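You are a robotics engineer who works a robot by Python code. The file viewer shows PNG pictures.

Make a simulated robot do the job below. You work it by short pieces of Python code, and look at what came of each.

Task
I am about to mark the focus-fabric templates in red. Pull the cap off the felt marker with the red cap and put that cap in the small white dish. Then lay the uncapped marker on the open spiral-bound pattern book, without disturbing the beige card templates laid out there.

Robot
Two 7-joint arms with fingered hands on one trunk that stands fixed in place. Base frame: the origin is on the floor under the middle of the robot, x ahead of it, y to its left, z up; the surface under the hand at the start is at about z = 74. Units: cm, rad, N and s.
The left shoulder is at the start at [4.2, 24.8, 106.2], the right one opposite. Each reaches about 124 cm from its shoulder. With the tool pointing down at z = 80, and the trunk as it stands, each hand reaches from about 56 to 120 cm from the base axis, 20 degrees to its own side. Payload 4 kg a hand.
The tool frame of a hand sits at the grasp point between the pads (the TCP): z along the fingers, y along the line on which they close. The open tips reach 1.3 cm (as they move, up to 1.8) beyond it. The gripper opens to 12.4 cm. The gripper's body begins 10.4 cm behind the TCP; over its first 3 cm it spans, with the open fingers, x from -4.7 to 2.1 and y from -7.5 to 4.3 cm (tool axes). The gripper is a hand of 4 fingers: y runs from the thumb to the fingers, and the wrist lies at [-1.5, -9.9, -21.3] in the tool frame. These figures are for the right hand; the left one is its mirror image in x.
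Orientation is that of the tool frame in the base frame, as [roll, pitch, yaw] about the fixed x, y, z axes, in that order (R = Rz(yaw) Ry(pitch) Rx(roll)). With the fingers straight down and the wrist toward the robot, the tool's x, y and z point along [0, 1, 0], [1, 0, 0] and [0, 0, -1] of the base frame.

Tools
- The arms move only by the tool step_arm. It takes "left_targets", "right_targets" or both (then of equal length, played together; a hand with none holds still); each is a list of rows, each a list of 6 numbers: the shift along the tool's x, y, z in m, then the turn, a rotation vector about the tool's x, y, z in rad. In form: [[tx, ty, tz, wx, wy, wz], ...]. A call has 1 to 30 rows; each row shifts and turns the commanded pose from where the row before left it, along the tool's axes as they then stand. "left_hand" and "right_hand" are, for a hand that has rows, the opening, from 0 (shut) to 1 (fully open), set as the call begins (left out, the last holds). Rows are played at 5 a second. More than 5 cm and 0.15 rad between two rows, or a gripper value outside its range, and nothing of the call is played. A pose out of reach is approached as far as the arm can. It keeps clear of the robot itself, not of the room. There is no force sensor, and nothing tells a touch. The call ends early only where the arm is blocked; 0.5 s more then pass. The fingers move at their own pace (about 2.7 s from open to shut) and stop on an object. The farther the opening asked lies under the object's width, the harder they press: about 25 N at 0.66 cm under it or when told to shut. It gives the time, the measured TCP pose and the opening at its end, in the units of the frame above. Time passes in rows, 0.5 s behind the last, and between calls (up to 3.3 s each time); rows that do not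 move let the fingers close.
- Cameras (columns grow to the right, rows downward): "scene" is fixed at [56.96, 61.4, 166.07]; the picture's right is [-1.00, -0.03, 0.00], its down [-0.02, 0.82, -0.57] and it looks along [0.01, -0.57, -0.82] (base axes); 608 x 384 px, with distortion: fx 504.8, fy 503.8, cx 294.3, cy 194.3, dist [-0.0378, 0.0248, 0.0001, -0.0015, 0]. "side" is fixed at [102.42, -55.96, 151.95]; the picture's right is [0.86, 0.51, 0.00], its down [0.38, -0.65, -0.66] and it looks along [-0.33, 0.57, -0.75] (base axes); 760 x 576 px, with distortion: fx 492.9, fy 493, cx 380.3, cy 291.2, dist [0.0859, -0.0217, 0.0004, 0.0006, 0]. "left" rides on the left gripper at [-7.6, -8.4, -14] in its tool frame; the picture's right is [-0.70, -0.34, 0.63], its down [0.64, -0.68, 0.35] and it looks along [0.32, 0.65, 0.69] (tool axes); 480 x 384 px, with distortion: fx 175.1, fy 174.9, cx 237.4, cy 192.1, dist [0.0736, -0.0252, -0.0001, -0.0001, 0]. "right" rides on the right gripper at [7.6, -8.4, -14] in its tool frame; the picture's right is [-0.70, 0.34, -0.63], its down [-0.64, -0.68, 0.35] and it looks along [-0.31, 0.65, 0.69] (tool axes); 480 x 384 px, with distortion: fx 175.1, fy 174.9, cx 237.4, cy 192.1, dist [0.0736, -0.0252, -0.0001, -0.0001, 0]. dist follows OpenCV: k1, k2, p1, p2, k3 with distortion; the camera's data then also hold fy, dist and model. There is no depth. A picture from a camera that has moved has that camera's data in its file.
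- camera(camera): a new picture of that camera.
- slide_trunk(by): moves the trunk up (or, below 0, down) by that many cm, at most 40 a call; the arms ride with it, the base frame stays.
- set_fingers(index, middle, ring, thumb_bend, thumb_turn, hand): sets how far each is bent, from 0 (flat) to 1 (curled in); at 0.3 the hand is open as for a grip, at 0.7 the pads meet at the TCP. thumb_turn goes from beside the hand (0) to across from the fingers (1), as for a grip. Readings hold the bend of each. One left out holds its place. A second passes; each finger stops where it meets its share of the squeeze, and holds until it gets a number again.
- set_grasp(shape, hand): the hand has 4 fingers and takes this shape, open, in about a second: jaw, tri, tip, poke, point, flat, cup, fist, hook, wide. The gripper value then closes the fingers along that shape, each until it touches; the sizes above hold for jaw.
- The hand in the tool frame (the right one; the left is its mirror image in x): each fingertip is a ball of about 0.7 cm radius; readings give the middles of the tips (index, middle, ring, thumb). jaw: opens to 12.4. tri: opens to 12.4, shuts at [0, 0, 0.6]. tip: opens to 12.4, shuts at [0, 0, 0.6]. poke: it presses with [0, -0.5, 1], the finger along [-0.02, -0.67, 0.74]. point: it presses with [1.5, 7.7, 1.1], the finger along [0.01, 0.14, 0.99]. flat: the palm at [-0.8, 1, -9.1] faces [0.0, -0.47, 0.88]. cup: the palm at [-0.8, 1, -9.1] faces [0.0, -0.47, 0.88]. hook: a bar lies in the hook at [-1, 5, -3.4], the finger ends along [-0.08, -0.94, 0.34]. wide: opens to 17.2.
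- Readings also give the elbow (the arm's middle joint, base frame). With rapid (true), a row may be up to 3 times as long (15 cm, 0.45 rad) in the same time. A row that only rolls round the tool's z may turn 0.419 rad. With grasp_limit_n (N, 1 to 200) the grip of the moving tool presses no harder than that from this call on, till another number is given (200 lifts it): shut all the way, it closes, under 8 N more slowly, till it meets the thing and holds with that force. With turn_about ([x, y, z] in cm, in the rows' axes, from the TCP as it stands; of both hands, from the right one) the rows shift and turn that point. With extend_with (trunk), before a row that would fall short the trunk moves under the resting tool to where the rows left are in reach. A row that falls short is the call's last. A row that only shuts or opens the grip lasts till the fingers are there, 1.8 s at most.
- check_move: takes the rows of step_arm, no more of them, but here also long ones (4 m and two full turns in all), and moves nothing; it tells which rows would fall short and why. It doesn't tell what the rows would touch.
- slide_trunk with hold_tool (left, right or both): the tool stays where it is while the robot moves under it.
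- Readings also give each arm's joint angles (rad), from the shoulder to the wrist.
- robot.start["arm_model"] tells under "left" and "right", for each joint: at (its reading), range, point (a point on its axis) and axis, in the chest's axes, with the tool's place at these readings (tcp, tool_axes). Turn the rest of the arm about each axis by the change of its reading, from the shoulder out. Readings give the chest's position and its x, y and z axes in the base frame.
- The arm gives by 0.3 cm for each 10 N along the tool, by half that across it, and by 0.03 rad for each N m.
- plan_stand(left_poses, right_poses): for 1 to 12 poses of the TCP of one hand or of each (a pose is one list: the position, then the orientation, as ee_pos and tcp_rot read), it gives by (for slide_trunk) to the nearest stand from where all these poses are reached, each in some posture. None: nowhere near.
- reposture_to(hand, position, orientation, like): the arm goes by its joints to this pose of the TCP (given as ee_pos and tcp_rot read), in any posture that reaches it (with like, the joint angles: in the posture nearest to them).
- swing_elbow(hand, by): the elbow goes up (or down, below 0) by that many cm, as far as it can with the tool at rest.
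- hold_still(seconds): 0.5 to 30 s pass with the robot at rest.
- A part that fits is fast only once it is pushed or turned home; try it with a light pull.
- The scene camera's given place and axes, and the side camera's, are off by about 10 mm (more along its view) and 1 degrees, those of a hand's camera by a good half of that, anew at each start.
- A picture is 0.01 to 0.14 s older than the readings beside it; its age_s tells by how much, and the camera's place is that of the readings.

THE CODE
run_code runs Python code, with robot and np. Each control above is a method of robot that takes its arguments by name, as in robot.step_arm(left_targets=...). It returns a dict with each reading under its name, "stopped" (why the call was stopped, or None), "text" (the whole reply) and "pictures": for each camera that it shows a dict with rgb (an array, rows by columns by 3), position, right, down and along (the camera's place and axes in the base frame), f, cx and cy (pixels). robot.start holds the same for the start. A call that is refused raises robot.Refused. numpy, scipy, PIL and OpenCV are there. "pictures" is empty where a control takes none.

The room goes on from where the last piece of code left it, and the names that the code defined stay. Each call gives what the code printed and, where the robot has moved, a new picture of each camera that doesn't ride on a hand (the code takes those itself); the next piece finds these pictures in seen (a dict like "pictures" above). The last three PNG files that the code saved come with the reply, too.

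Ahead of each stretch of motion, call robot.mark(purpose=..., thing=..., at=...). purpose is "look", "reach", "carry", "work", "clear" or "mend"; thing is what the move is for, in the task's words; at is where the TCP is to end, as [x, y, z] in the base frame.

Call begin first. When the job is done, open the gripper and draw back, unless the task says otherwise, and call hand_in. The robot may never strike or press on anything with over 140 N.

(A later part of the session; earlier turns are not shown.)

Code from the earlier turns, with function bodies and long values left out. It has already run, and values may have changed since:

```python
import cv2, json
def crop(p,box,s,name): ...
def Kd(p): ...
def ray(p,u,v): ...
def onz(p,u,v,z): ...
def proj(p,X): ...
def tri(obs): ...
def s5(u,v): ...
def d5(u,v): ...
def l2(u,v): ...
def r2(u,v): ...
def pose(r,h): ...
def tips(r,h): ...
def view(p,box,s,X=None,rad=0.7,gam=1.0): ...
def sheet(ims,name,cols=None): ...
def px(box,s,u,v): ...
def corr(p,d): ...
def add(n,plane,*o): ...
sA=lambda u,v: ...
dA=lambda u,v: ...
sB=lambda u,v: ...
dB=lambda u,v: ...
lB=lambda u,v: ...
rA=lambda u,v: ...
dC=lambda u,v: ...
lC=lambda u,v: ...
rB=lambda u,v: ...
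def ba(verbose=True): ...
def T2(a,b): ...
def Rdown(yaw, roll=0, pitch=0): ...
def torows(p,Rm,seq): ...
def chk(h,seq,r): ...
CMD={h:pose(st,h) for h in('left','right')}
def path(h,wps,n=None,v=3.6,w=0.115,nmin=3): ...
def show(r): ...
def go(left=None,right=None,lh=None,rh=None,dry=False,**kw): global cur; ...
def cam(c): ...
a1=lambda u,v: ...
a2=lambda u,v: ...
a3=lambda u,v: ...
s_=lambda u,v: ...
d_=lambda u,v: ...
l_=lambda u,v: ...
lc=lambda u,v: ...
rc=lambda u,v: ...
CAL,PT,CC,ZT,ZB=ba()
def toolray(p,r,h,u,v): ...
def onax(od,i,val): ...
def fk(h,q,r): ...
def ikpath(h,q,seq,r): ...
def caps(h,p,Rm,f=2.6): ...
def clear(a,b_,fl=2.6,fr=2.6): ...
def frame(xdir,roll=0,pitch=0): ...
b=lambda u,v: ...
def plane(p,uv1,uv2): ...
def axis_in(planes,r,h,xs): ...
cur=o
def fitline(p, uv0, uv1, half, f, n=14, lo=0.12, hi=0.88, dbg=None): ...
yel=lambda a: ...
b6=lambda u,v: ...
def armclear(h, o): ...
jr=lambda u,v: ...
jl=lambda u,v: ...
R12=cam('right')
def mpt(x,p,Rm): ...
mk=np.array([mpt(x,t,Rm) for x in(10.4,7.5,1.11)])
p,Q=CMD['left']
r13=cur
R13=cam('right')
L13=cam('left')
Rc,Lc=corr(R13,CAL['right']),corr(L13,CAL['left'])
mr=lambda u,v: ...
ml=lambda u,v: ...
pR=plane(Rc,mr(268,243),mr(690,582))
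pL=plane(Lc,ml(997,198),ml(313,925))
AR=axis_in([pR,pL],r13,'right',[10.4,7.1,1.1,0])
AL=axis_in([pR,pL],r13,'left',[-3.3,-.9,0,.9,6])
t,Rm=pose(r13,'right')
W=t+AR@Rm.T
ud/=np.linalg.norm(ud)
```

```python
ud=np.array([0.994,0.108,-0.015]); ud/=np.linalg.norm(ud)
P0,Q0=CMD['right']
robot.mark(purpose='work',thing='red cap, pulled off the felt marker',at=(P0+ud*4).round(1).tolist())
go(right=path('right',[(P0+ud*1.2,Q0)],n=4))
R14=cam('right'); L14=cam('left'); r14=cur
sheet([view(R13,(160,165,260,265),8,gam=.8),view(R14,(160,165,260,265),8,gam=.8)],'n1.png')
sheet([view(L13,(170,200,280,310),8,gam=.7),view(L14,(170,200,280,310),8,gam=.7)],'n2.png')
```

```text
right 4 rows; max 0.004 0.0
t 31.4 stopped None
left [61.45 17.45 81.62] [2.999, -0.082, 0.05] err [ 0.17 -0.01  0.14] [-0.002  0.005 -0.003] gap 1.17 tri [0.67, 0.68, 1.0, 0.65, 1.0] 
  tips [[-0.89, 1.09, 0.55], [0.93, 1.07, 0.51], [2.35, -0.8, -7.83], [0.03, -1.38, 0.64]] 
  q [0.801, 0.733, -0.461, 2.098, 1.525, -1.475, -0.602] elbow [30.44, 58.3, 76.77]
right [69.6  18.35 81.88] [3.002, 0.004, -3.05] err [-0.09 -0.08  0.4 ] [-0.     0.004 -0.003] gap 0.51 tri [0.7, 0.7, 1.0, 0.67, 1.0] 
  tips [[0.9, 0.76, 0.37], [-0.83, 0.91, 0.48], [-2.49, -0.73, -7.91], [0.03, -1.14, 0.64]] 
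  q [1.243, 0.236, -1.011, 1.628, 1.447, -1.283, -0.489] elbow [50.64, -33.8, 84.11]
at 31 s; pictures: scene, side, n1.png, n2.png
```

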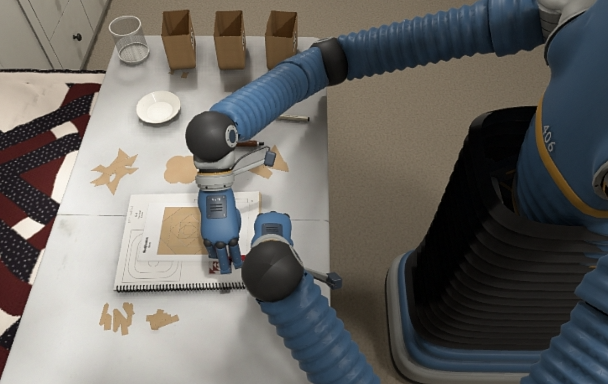

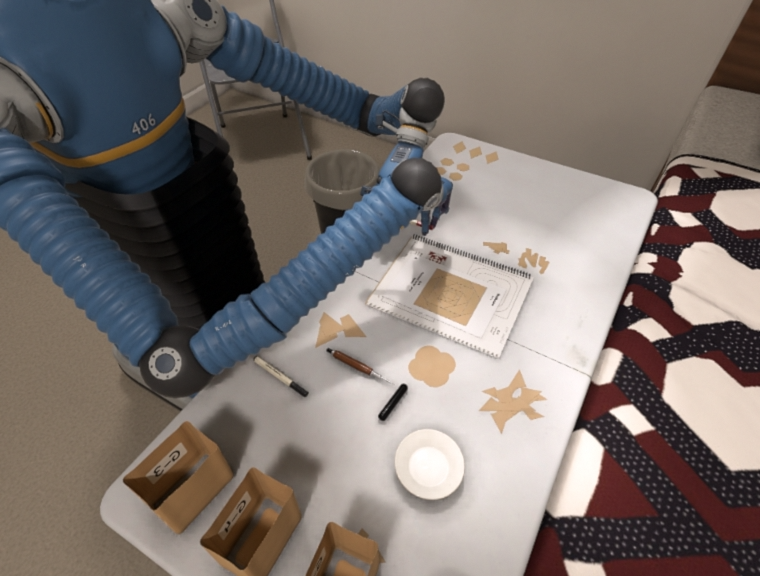

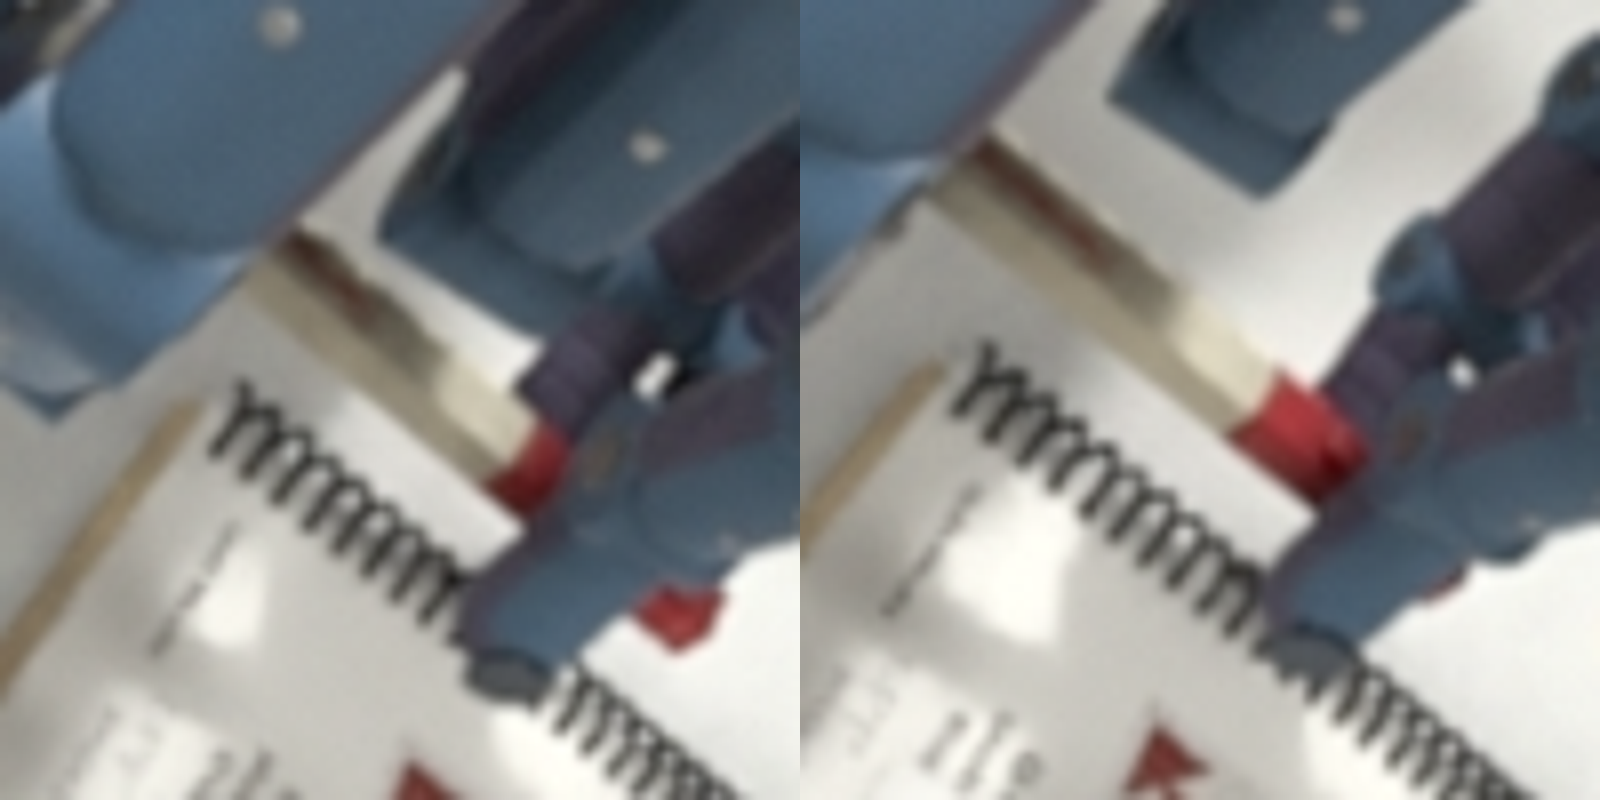

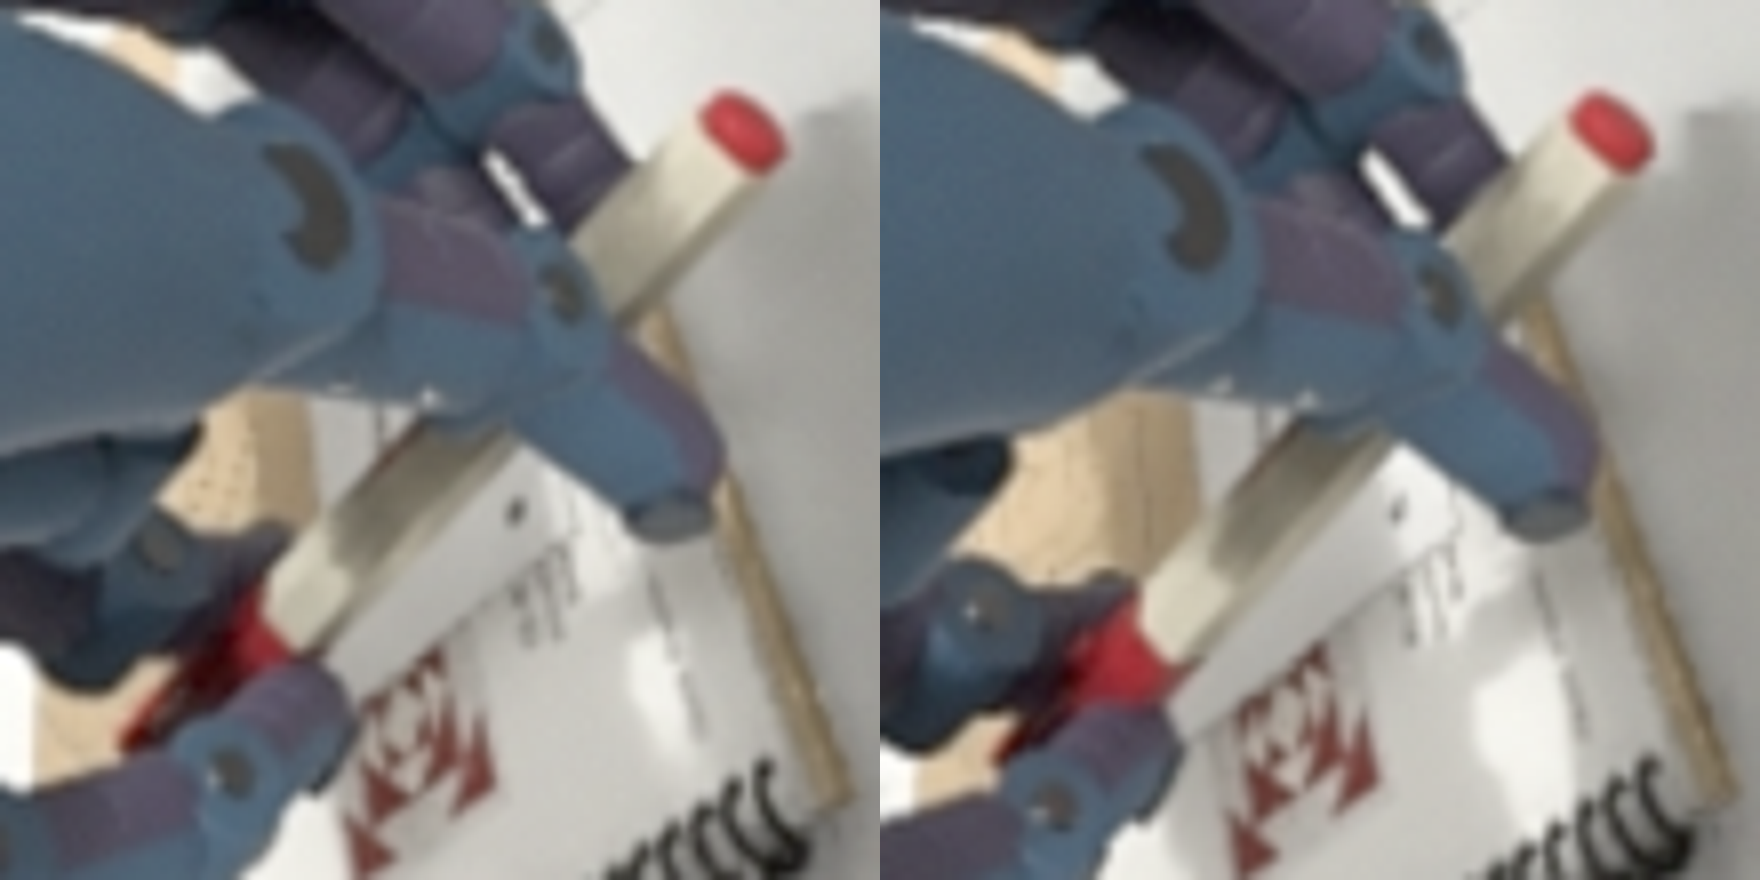

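```python
R14=cam('right'); L14=cam('left')
Rc,Lc=corr(R14,CAL['right']),corr(L14,CAL['left'])
nr=lambda u,v:px((160,165),8,u-800,v); nl=lambda u,v:px((170,200),8,u-880,v)
pR=plane(Rc,nr(962,166),nr(1256,403)); pL=plane(Lc,nl(1612,133),nl(1160,625))
AR=axis_in([pR,pL],r14,'right',[11.5,8.2,2.2,0]); AL=axis_in([pR,pL],r14,'left',[-3.3,-.9,0,.9,6]); print(AR,AL,sep='\n')
t,Rm=pose(r14,'right'); W=t+AR@Rm.T; d=W[-1]-W[0]; print(W,d/np.linalg.norm(d))
X,e=tri([(Rc,*nr(1256,403)),(Lc,*nl(1160,625))]); print('joint',X,((X-t)@Rm).round(2),e)
view(R14,(195,190,260,255),16,gam=.6).save('o1.png')
view(L14,(165,250,225,315),16,gam=.55).save('o2.png')
print(r14['text'])
```

```text
[[11.5  -0.54 -0.13]
 [ 8.2  -0.44 -0.02]
 [ 2.2  -0.26  0.18]
 [ 0.   -0.2   0.26]]
[[-3.3   0.61 -0.46]
 [-0.9   0.39 -0.23]
 [ 0.    0.31 -0.14]
 [ 0.9   0.23 -0.06]
 [ 6.   -0.23  0.43]]
[[58.19864728 16.74762727 81.88759969]
 [61.47470954 17.16334634 81.80578439]
 [67.43135206 17.91740634 81.65677631]
 [69.61594254 18.1889047  81.59470342]] [ 0.99180499  0.12520182 -0.0254435 ]
joint [67.2  17.97 81.71] [ 2.43 -0.18  0.14] [0.15, 0.15]
clock: 31.4
left_ee_pos: [61.45, 17.45, 81.62]
left_tcp_rot: [2.999, -0.082, 0.05]
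left_finger_gap: 1.17
left_shape: tri
left_bend: [0.67, 0.68, 1.0, 0.65, 1.0]
left_fingertips: [[-0.89, 1.09, 0.55], [0.93, 1.07, 0.51], [2.35, -0.8, -7.83], [0.03, -1.38, 0.64]]
left_joint angles: [0.801, 0.733, -0.461, 2.098, 1.525, -1.475, -0.602]
left_elbow: [30.44, 58.3, 76.77]
right_ee_pos: [69.6, 18.35, 81.88]
right_tcp_rot: [3.002, 0.004, -3.05]
right_finger_gap: 0.51
right_shape: tri
right_bend: [0.7, 0.7, 1.0, 0.67, 1.0]
right_fingertips: [[0.9, 0.76, 0.37], [-0.83, 0.91, 0.48], [-2.49, -0.73, -7.91], [0.03, -1.14, 0.64]]
right_joint angles: [1.243, 0.236, -1.011, 1.628, 1.447, -1.283, -0.489]
right_elbow: [50.64, -33.8, 84.11]
right joints allow a turn about the tool's z of: [1.396, -2.618]
trunk travel left (down, up): [-22.5, 25.3]
chest position: [0.95, 0.33, 106.59]
chest axes: [[0.9874, -0.0004, -0.1581], [0.0, 1.0, -0.0023], [0.1581, 0.0022, 0.9874]]
at 31 s; pictures: o1.png, o2.png
```

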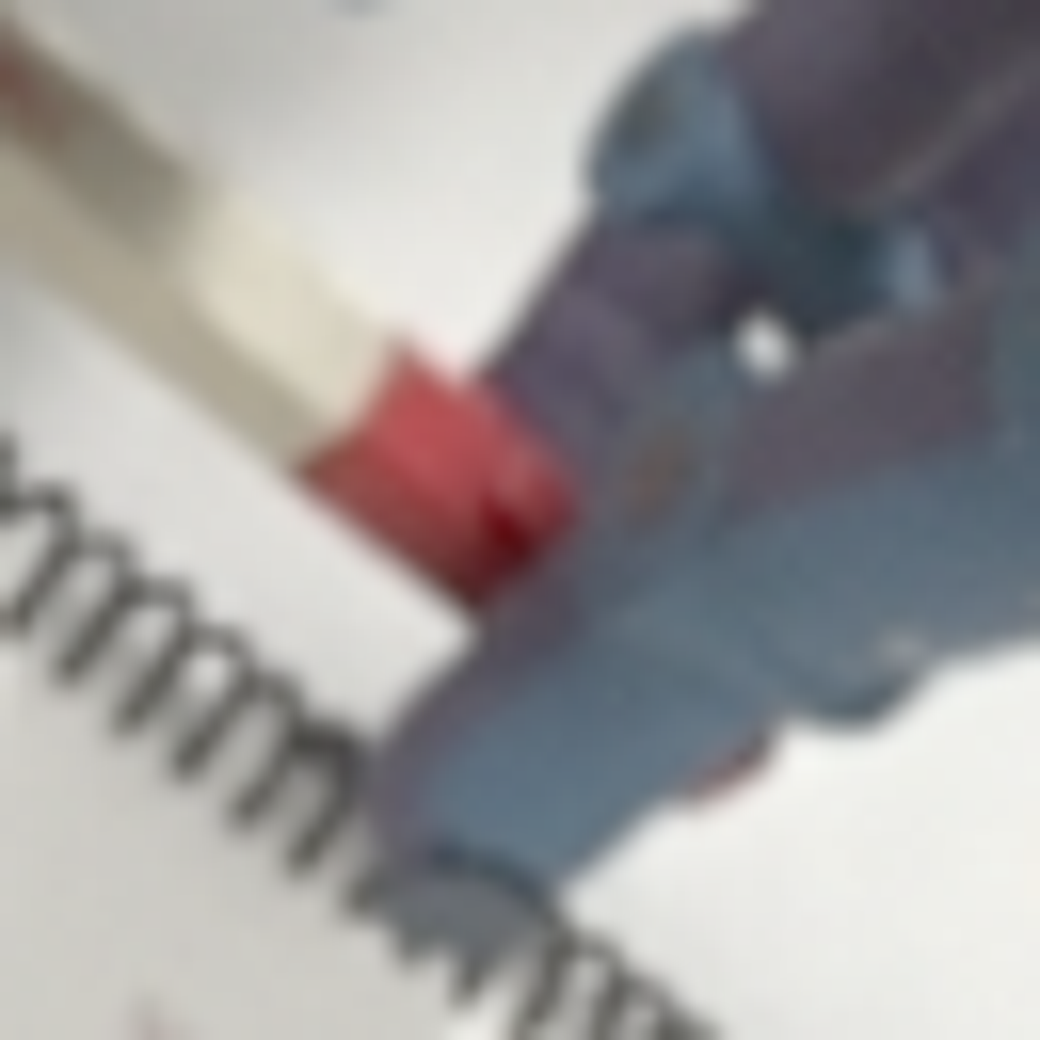

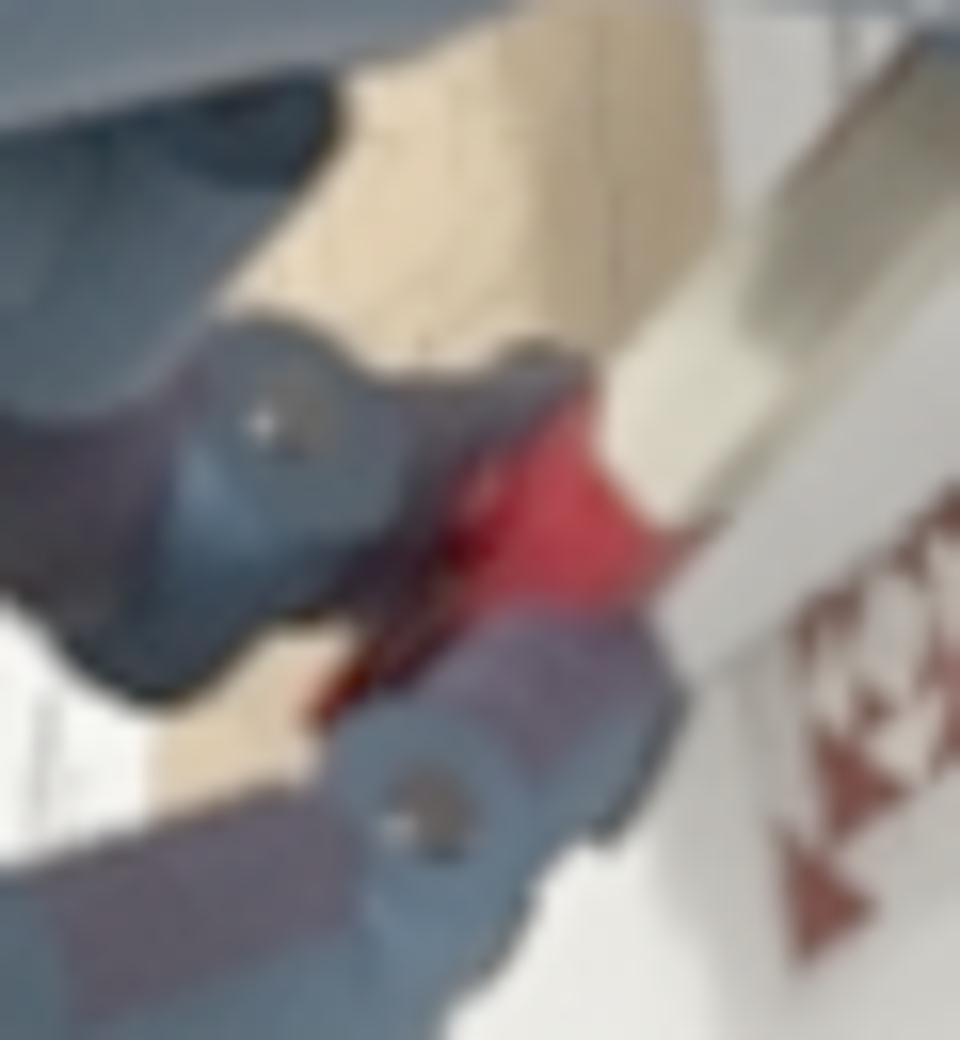

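```python
robot.mark(purpose='mend',thing='grips on the felt marker and its red cap, firmer after the slide',at=[68.7,18.2,81.5])
go(left=[CMD['left']]*4,lh=0.0,grasp_limit_n=14)
R15=cam('right'); L15=cam('left'); r15=cur
sheet([view(L14,(170,200,280,310),8,gam=.7),view(L15,(170,200,280,310),8,gam=.7)],'p2.png')
```

```text
left 4 rows; max 0.0 0.0
t 32.3 stopped None
left [61.44 17.43 81.62] [2.999, -0.083, 0.048] err [ 0.16 -0.03  0.14] [-0.002  0.005 -0.001] gap 0.82 tri [0.68, 0.67, 1.0, 0.67, 1.0] 
  tips [[-0.89, 1.09, 0.55], [0.79, 1.06, 0.43], [2.36, -0.56, -7.87], [0.1, -1.37, 0.66]] 
  q [0.799, 0.733, -0.461, 2.098, 1.525, -1.475, -0.602] elbow [30.44, 58.3, 76.77]
right [69.64 18.32 81.84] [3.002, 0.004, -3.05] err [-0.05 -0.11  0.36] [-0.     0.004 -0.003] gap 0.49 tri [0.7, 0.7, 1.0, 0.67, 1.0] 
  tips [[0.9, 0.76, 0.37], [-0.83, 0.91, 0.48], [-2.49, -0.73, -7.91], [0.03, -1.14, 0.64]] 
  q [1.243, 0.237, -1.011, 1.628, 1.447, -1.283, -0.49] elbow [50.64, -33.8, 84.11]
at 32 s; pictures: scene, side, p2.png
```

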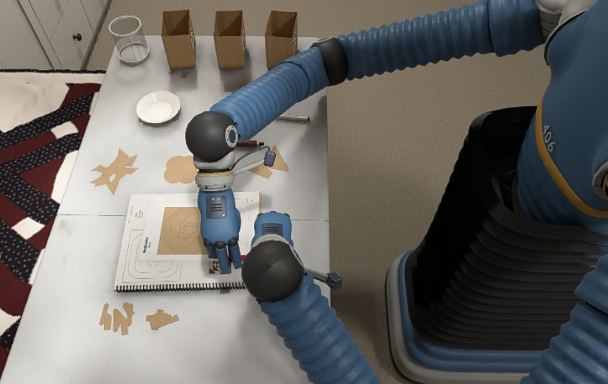

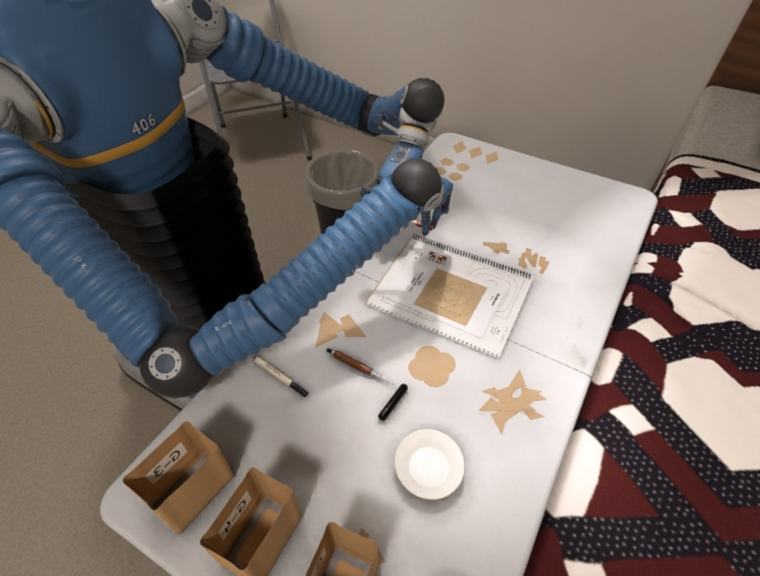

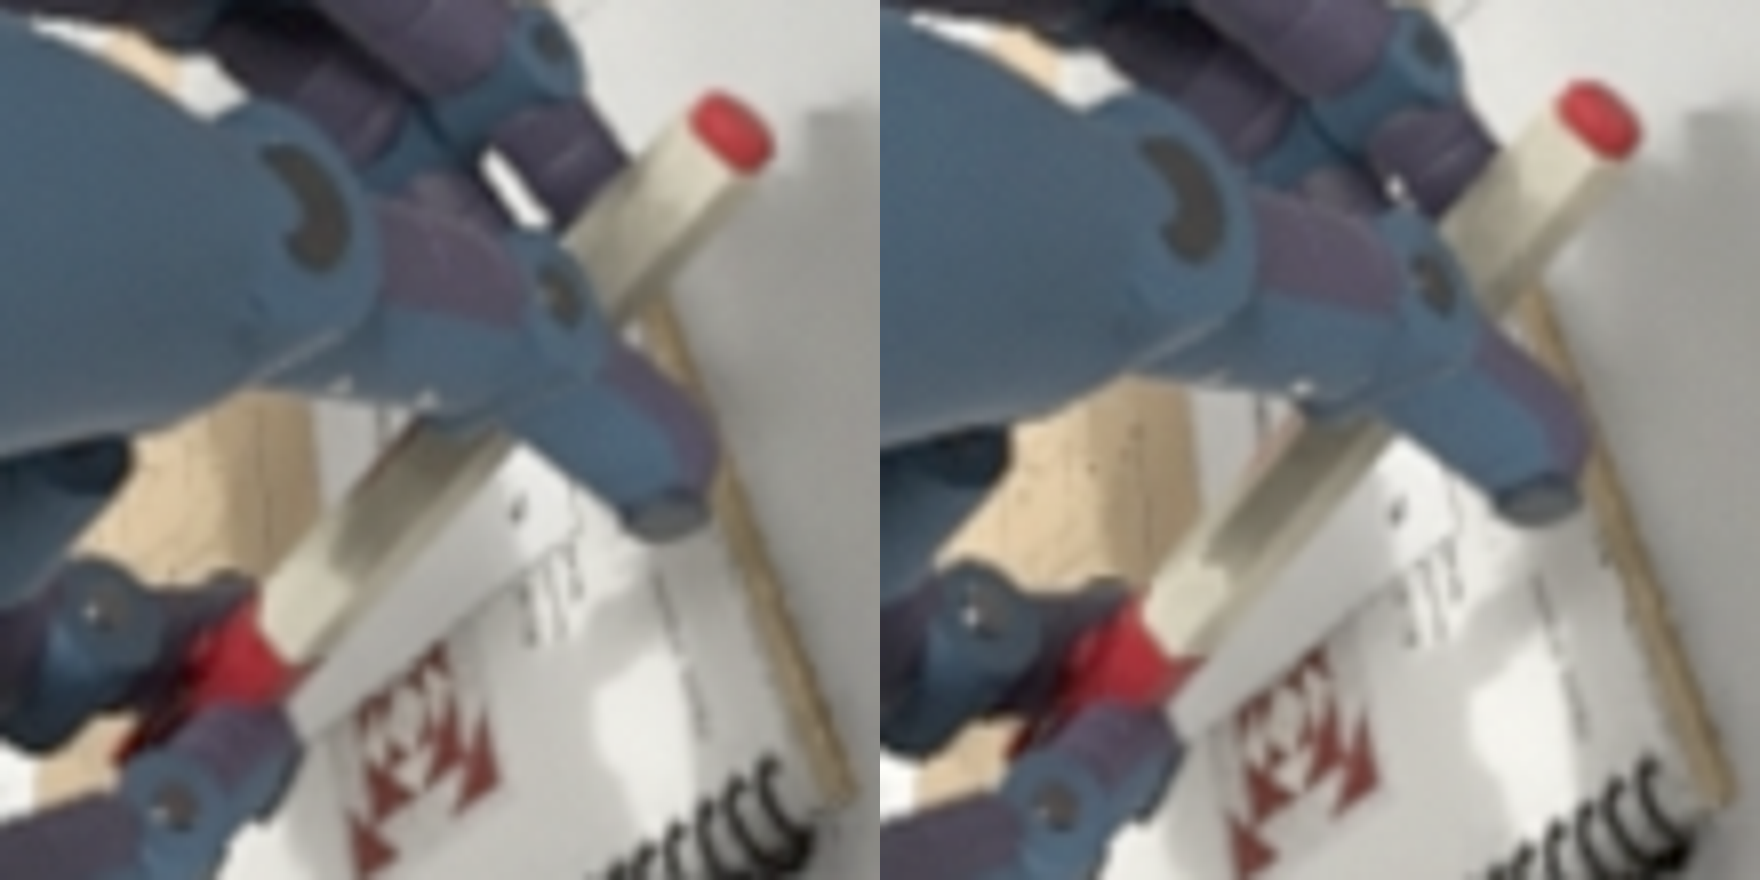

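```python
L16=cam('left')
dimg=np.abs(cv2.GaussianBlur(L16['rgb'][200:310,170:280].astype(float).mean(2),(5,5),0)/L16['rgb'][200:310,170:280].mean()-cv2.GaussianBlur(L15['rgb'][200:310,170:280].astype(float).mean(2),(5,5),0)/L15['rgb'][200:310,170:280].mean())
print(dimg.max())
def redc(p,box):
    a=p['rgb'][box[1]:box[3],box[0]:box[2]].astype(float); w=np.clip((a[...,0]-np.maximum(a[...,1],a[...,2]))/(a[...,0]+10)-.25,0,None)
    yy,xx=np.mgrid[box[1]:box[3],box[0]:box[2]]; return np.array([(w*xx).sum(),(w*yy).sum()])/w.sum()
print([redc(p,(245,195,285,235)).round(2) for p in(L13,L14,L15,L16)])
assert np.linalg.norm(redc(L16,(245,195,285,235))-redc(L15,(245,195,285,235)))<0.7
p,Q=CMD['right']; p2=p+Q@np.array([0.95,-0.03,0.22])
go(right=[(p,Q),(p,Q)]+path('right',[(p2,Q)],n=3),rh=0.17)
R17=cam('right'); L17=cam('left'); r17=cur
print(redc(L17,(245,195,285,235)))
view(R17,(165,165,265,265),11,gam=.7).save('q1.png')
view(L17,(160,200,280,320),10,gam=.6).save('q2.png')
```

```text
0.013863771326085628
[array([262.48, 216.19]), array([260.92, 216.23]), array([259.35, 214.61]), array([259.33, 214.62])]
right 5 rows; max 0.004 0.0
t 34.5 stopped None
left [61.41 17.43 81.62] [3.0, -0.08, 0.05] err [ 0.13 -0.03  0.14] [-0.001  0.003 -0.004] gap 0.83 tri [0.67, 0.68, 1.0, 0.67, 1.0] 
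  tips [[-0.89, 1.09, 0.55], [0.73, 1.02, 0.5], [2.36, -0.56, -7.87], [0.02, -1.21, 0.76]] 
  q [0.799, 0.733, -0.461, 2.098, 1.525, -1.475, -0.6] elbow [30.44, 58.3, 76.77]
right [68.69 18.3  81.4 ] [3.002, 0.004, -3.052] err [-0.06 -0.05  0.15] [-0.     0.004 -0.001] gap 2.14 tri [0.64, 0.63, 0.95, 0.63, 1.0] 
  tips [[0.99, 1.7, 0.51], [-0.84, 1.79, 0.46], [-2.45, -1.02, -6.73], [-0.02, -1.9, 0.57]] 
  q [1.234, 0.243, -1.014, 1.655, 1.436, -1.279, -0.473] elbow [49.91, -34.23, 83.87]
[257.56733223 212.06298092]
at 35 s; pictures: scene, side, q1.png, q2.png
```

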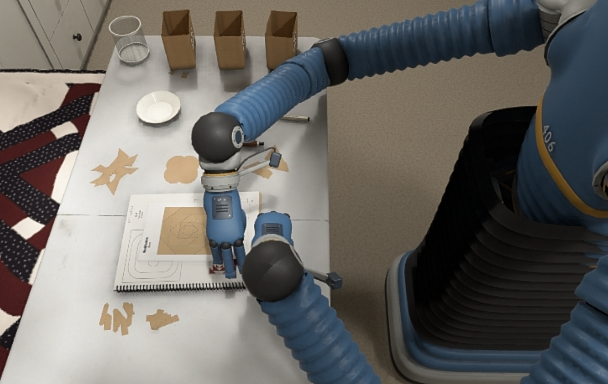

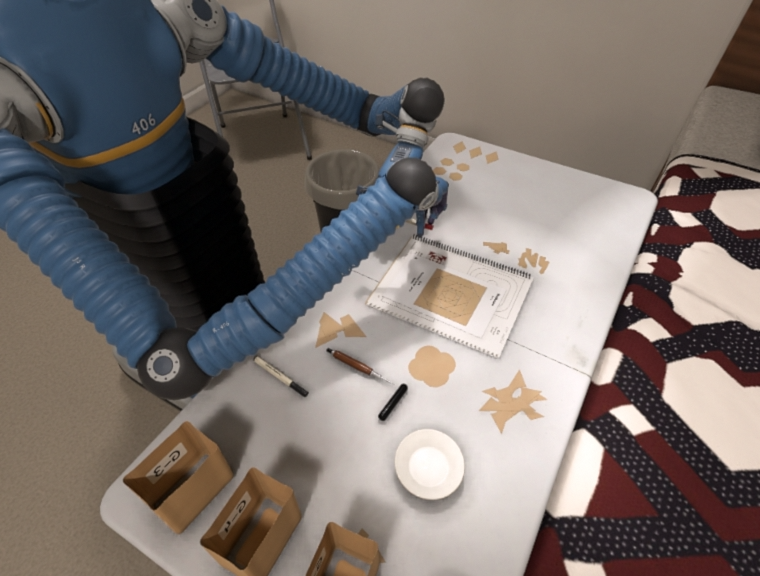

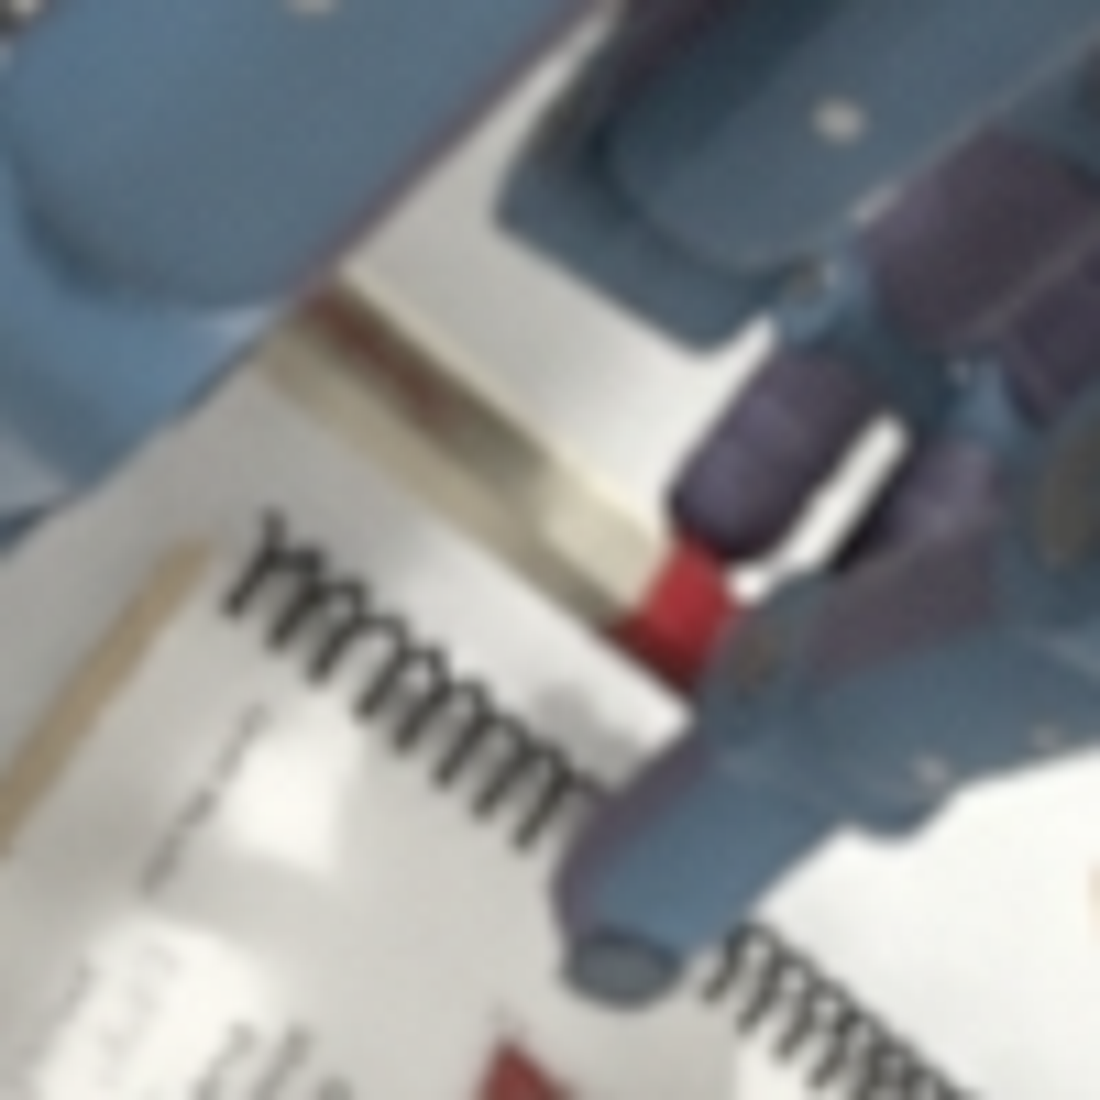

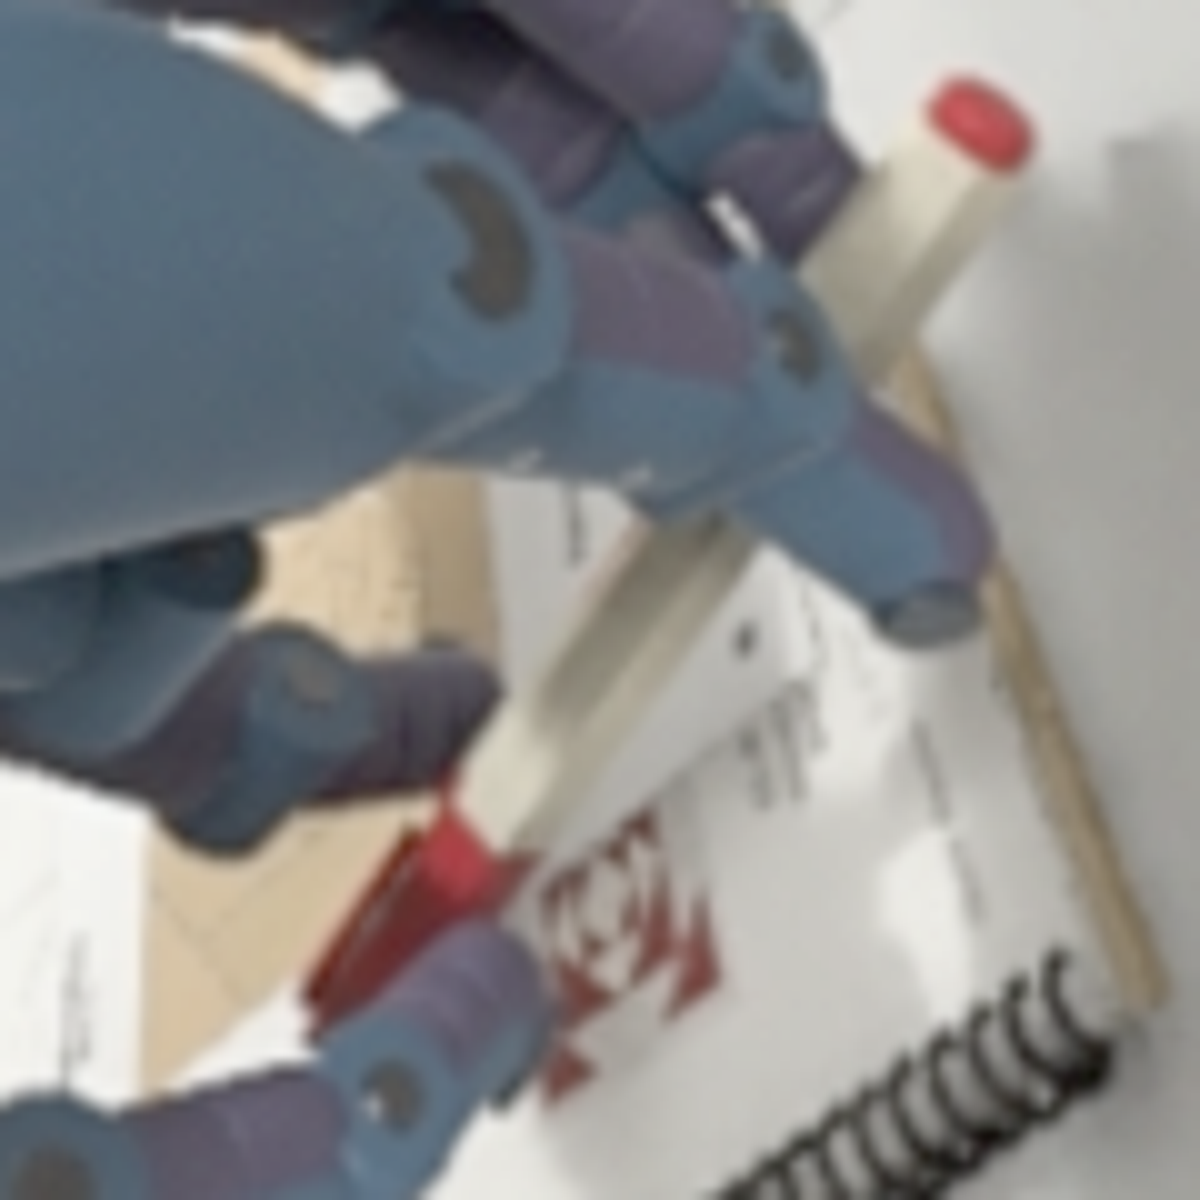

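```python
R18=cam('right'); L18=cam('left'); print(redc(L18,(245,195,285,235)))
Rc,Lc=corr(R18,CAL['right']),corr(L18,CAL['left'])
qr=lambda u,v:px((165,165),11,u,v); ql=lambda u,v:px((160,200),10,u,v)
pR=plane(Rc,qr(300,325),qr(648,585)); pL=plane(Lc,ql(981,122),ql(482,822))
AR=axis_in([pR,pL],r17,'right',[10.6,7.3,1.4,0,-2.3]); AL=axis_in([pR,pL],r17,'left',[-3.3,-.9,0,.9,6]); print(AR,AL,sep='\n')
t,Rm=pose(r17,'right'); W=t+AR@Rm.T; d=W[-1]-W[0]; print(W,d/np.linalg.norm(d))
X,e=tri([(Rc,*qr(648,585)),(Lc,*ql(482,822))]); print('joint',X,((X-t)@Rm).round(2),e)
for n,a,b_ in [('thIP',(752,652),(310,680)),('itip',(725,510),(485,985))]:
    X,e=tri([(Rc,*qr(*a)),(Lc,*ql(*b_))]); print(n,((X-t)@Rm).round(2),e)
D18=cam('side');S18=cam('scene')
sheet([view(corr(D18,CAL['side']),(395,195,455,245),14,np.vstack([tips(cur,'right'),W]),rad=.6,gam=.8),view(corr(S18,CAL['scene']),(200,235,270,290),13,np.vstack([tips(cur,'right'),W]),rad=.6,gam=.8)],'q3.png')
```

```text
[257.57527724 212.06632266]
[[10.6  -1.02 -0.87]
 [ 7.3  -0.62 -0.54]
 [ 1.4   0.1   0.07]
 [ 0.    0.27  0.21]
 [-2.3   0.55  0.44]]
[[-3.3   1.16 -0.58]
 [-0.9   0.69 -0.25]
 [ 0.    0.51 -0.13]
 [ 0.9   0.33 -0.01]
 [ 6.   -0.68  0.68]]
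[[58.23093677 16.22474478 82.07720912]
 [61.47920598 16.96035221 81.81927714]
 [67.28611522 18.28308967 81.33899534]
 [68.6641418  18.59546441 81.22961181]
 [70.92797894 19.10935596 81.05000969]] [ 0.97213035  0.22085601 -0.07864601]
joint [67.17 18.33 81.37] [1.51 0.16 0.05] [0.11, 0.11]
thIP [ 1.31 -0.99 -1.88] [0.12, 0.12]
itip [1.08 1.51 0.3 ] [0.06, 0.06]
at 35 s; pictures: q3.png
```

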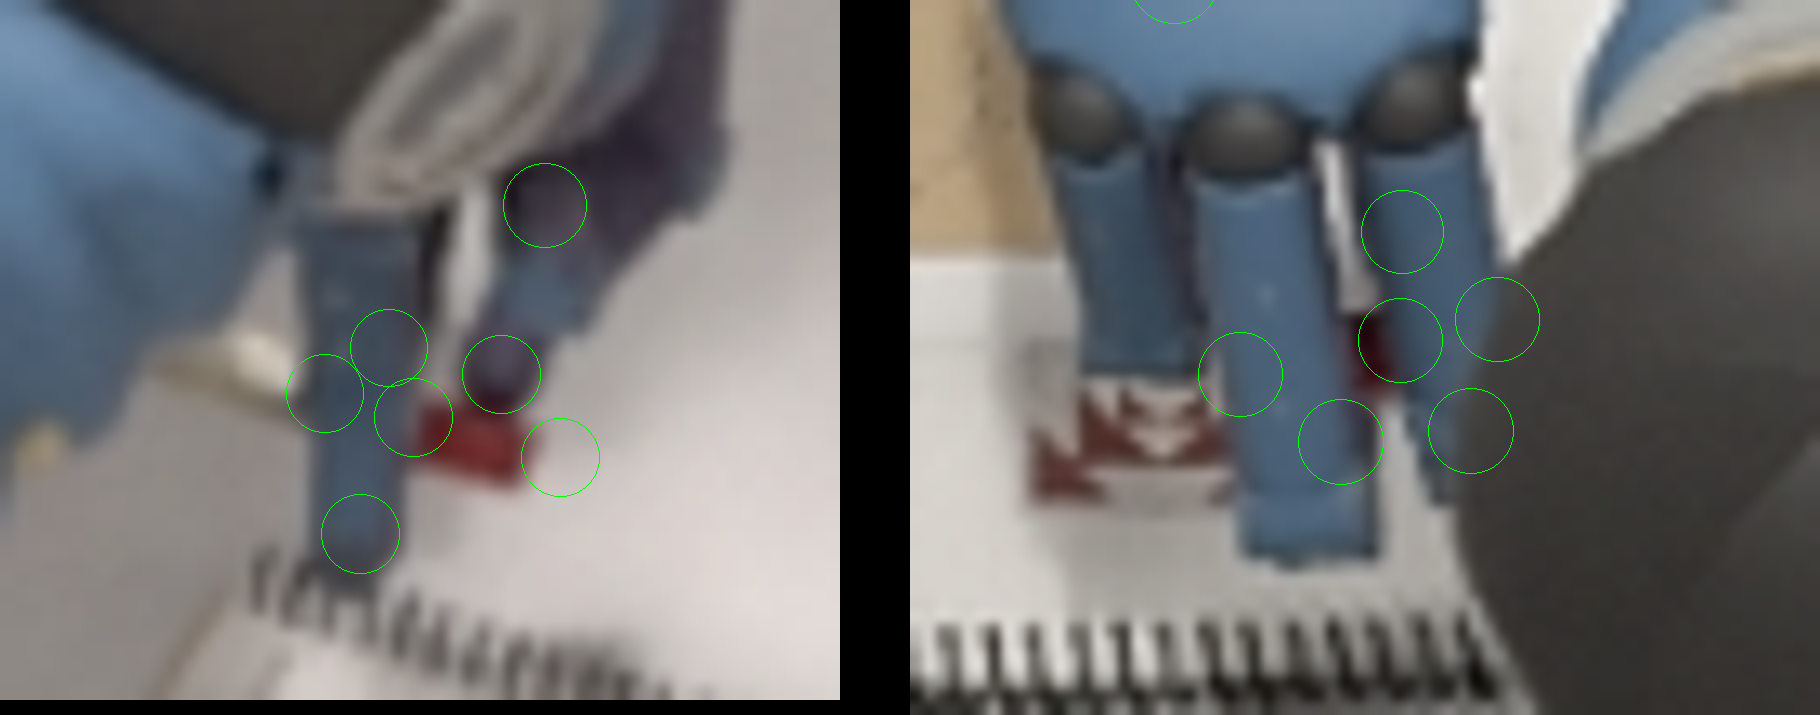

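```python
go(right=[CMD['right']]*7,rh=0.0,grasp_limit_n=16)
R19=cam('right'); L19=cam('left'); r19=cur
print(redc(L19,(245,195,285,235)))
view(R19,(165,165,265,265),11,gam=.7).save('r1.png')
view(L19,(160,200,280,320),10,gam=.6).save('r2.png')
```

```text
right 7 rows; max 0.0 0.0
t 36.9 stopped None
left [61.41 17.43 81.62] [2.998, -0.081, 0.047] err [ 0.13 -0.03  0.14] [-0.003  0.003 -0.001] gap 0.83 tri [0.67, 0.67, 1.0, 0.67, 1.0] 
  tips [[-0.89, 1.09, 0.55], [0.81, 1.1, 0.46], [2.36, -0.56, -7.87], [0.02, -1.21, 0.76]] 
  q [0.799, 0.731, -0.461, 2.098, 1.527, -1.475, -0.602] elbow [30.7, 58.39, 76.69]
right [68.7  18.31 81.39] [3.001, 0.007, -3.049] err [-0.05 -0.04  0.14] [-0.001  0.001 -0.004] gap 0.81 tri [0.67, 0.67, 1.0, 0.67, 1.0] 
  tips [[0.87, 1.06, 0.51], [-0.88, 1.17, 0.46], [-2.37, -0.61, -7.99], [-0.15, -0.99, 0.67]] 
  q [1.234, 0.243, -1.014, 1.653, 1.436, -1.279, -0.475] elbow [49.91, -34.23, 83.87]
[257.50718011 212.76083219]
at 37 s; pictures: scene, side, r1.png, r2.png
```

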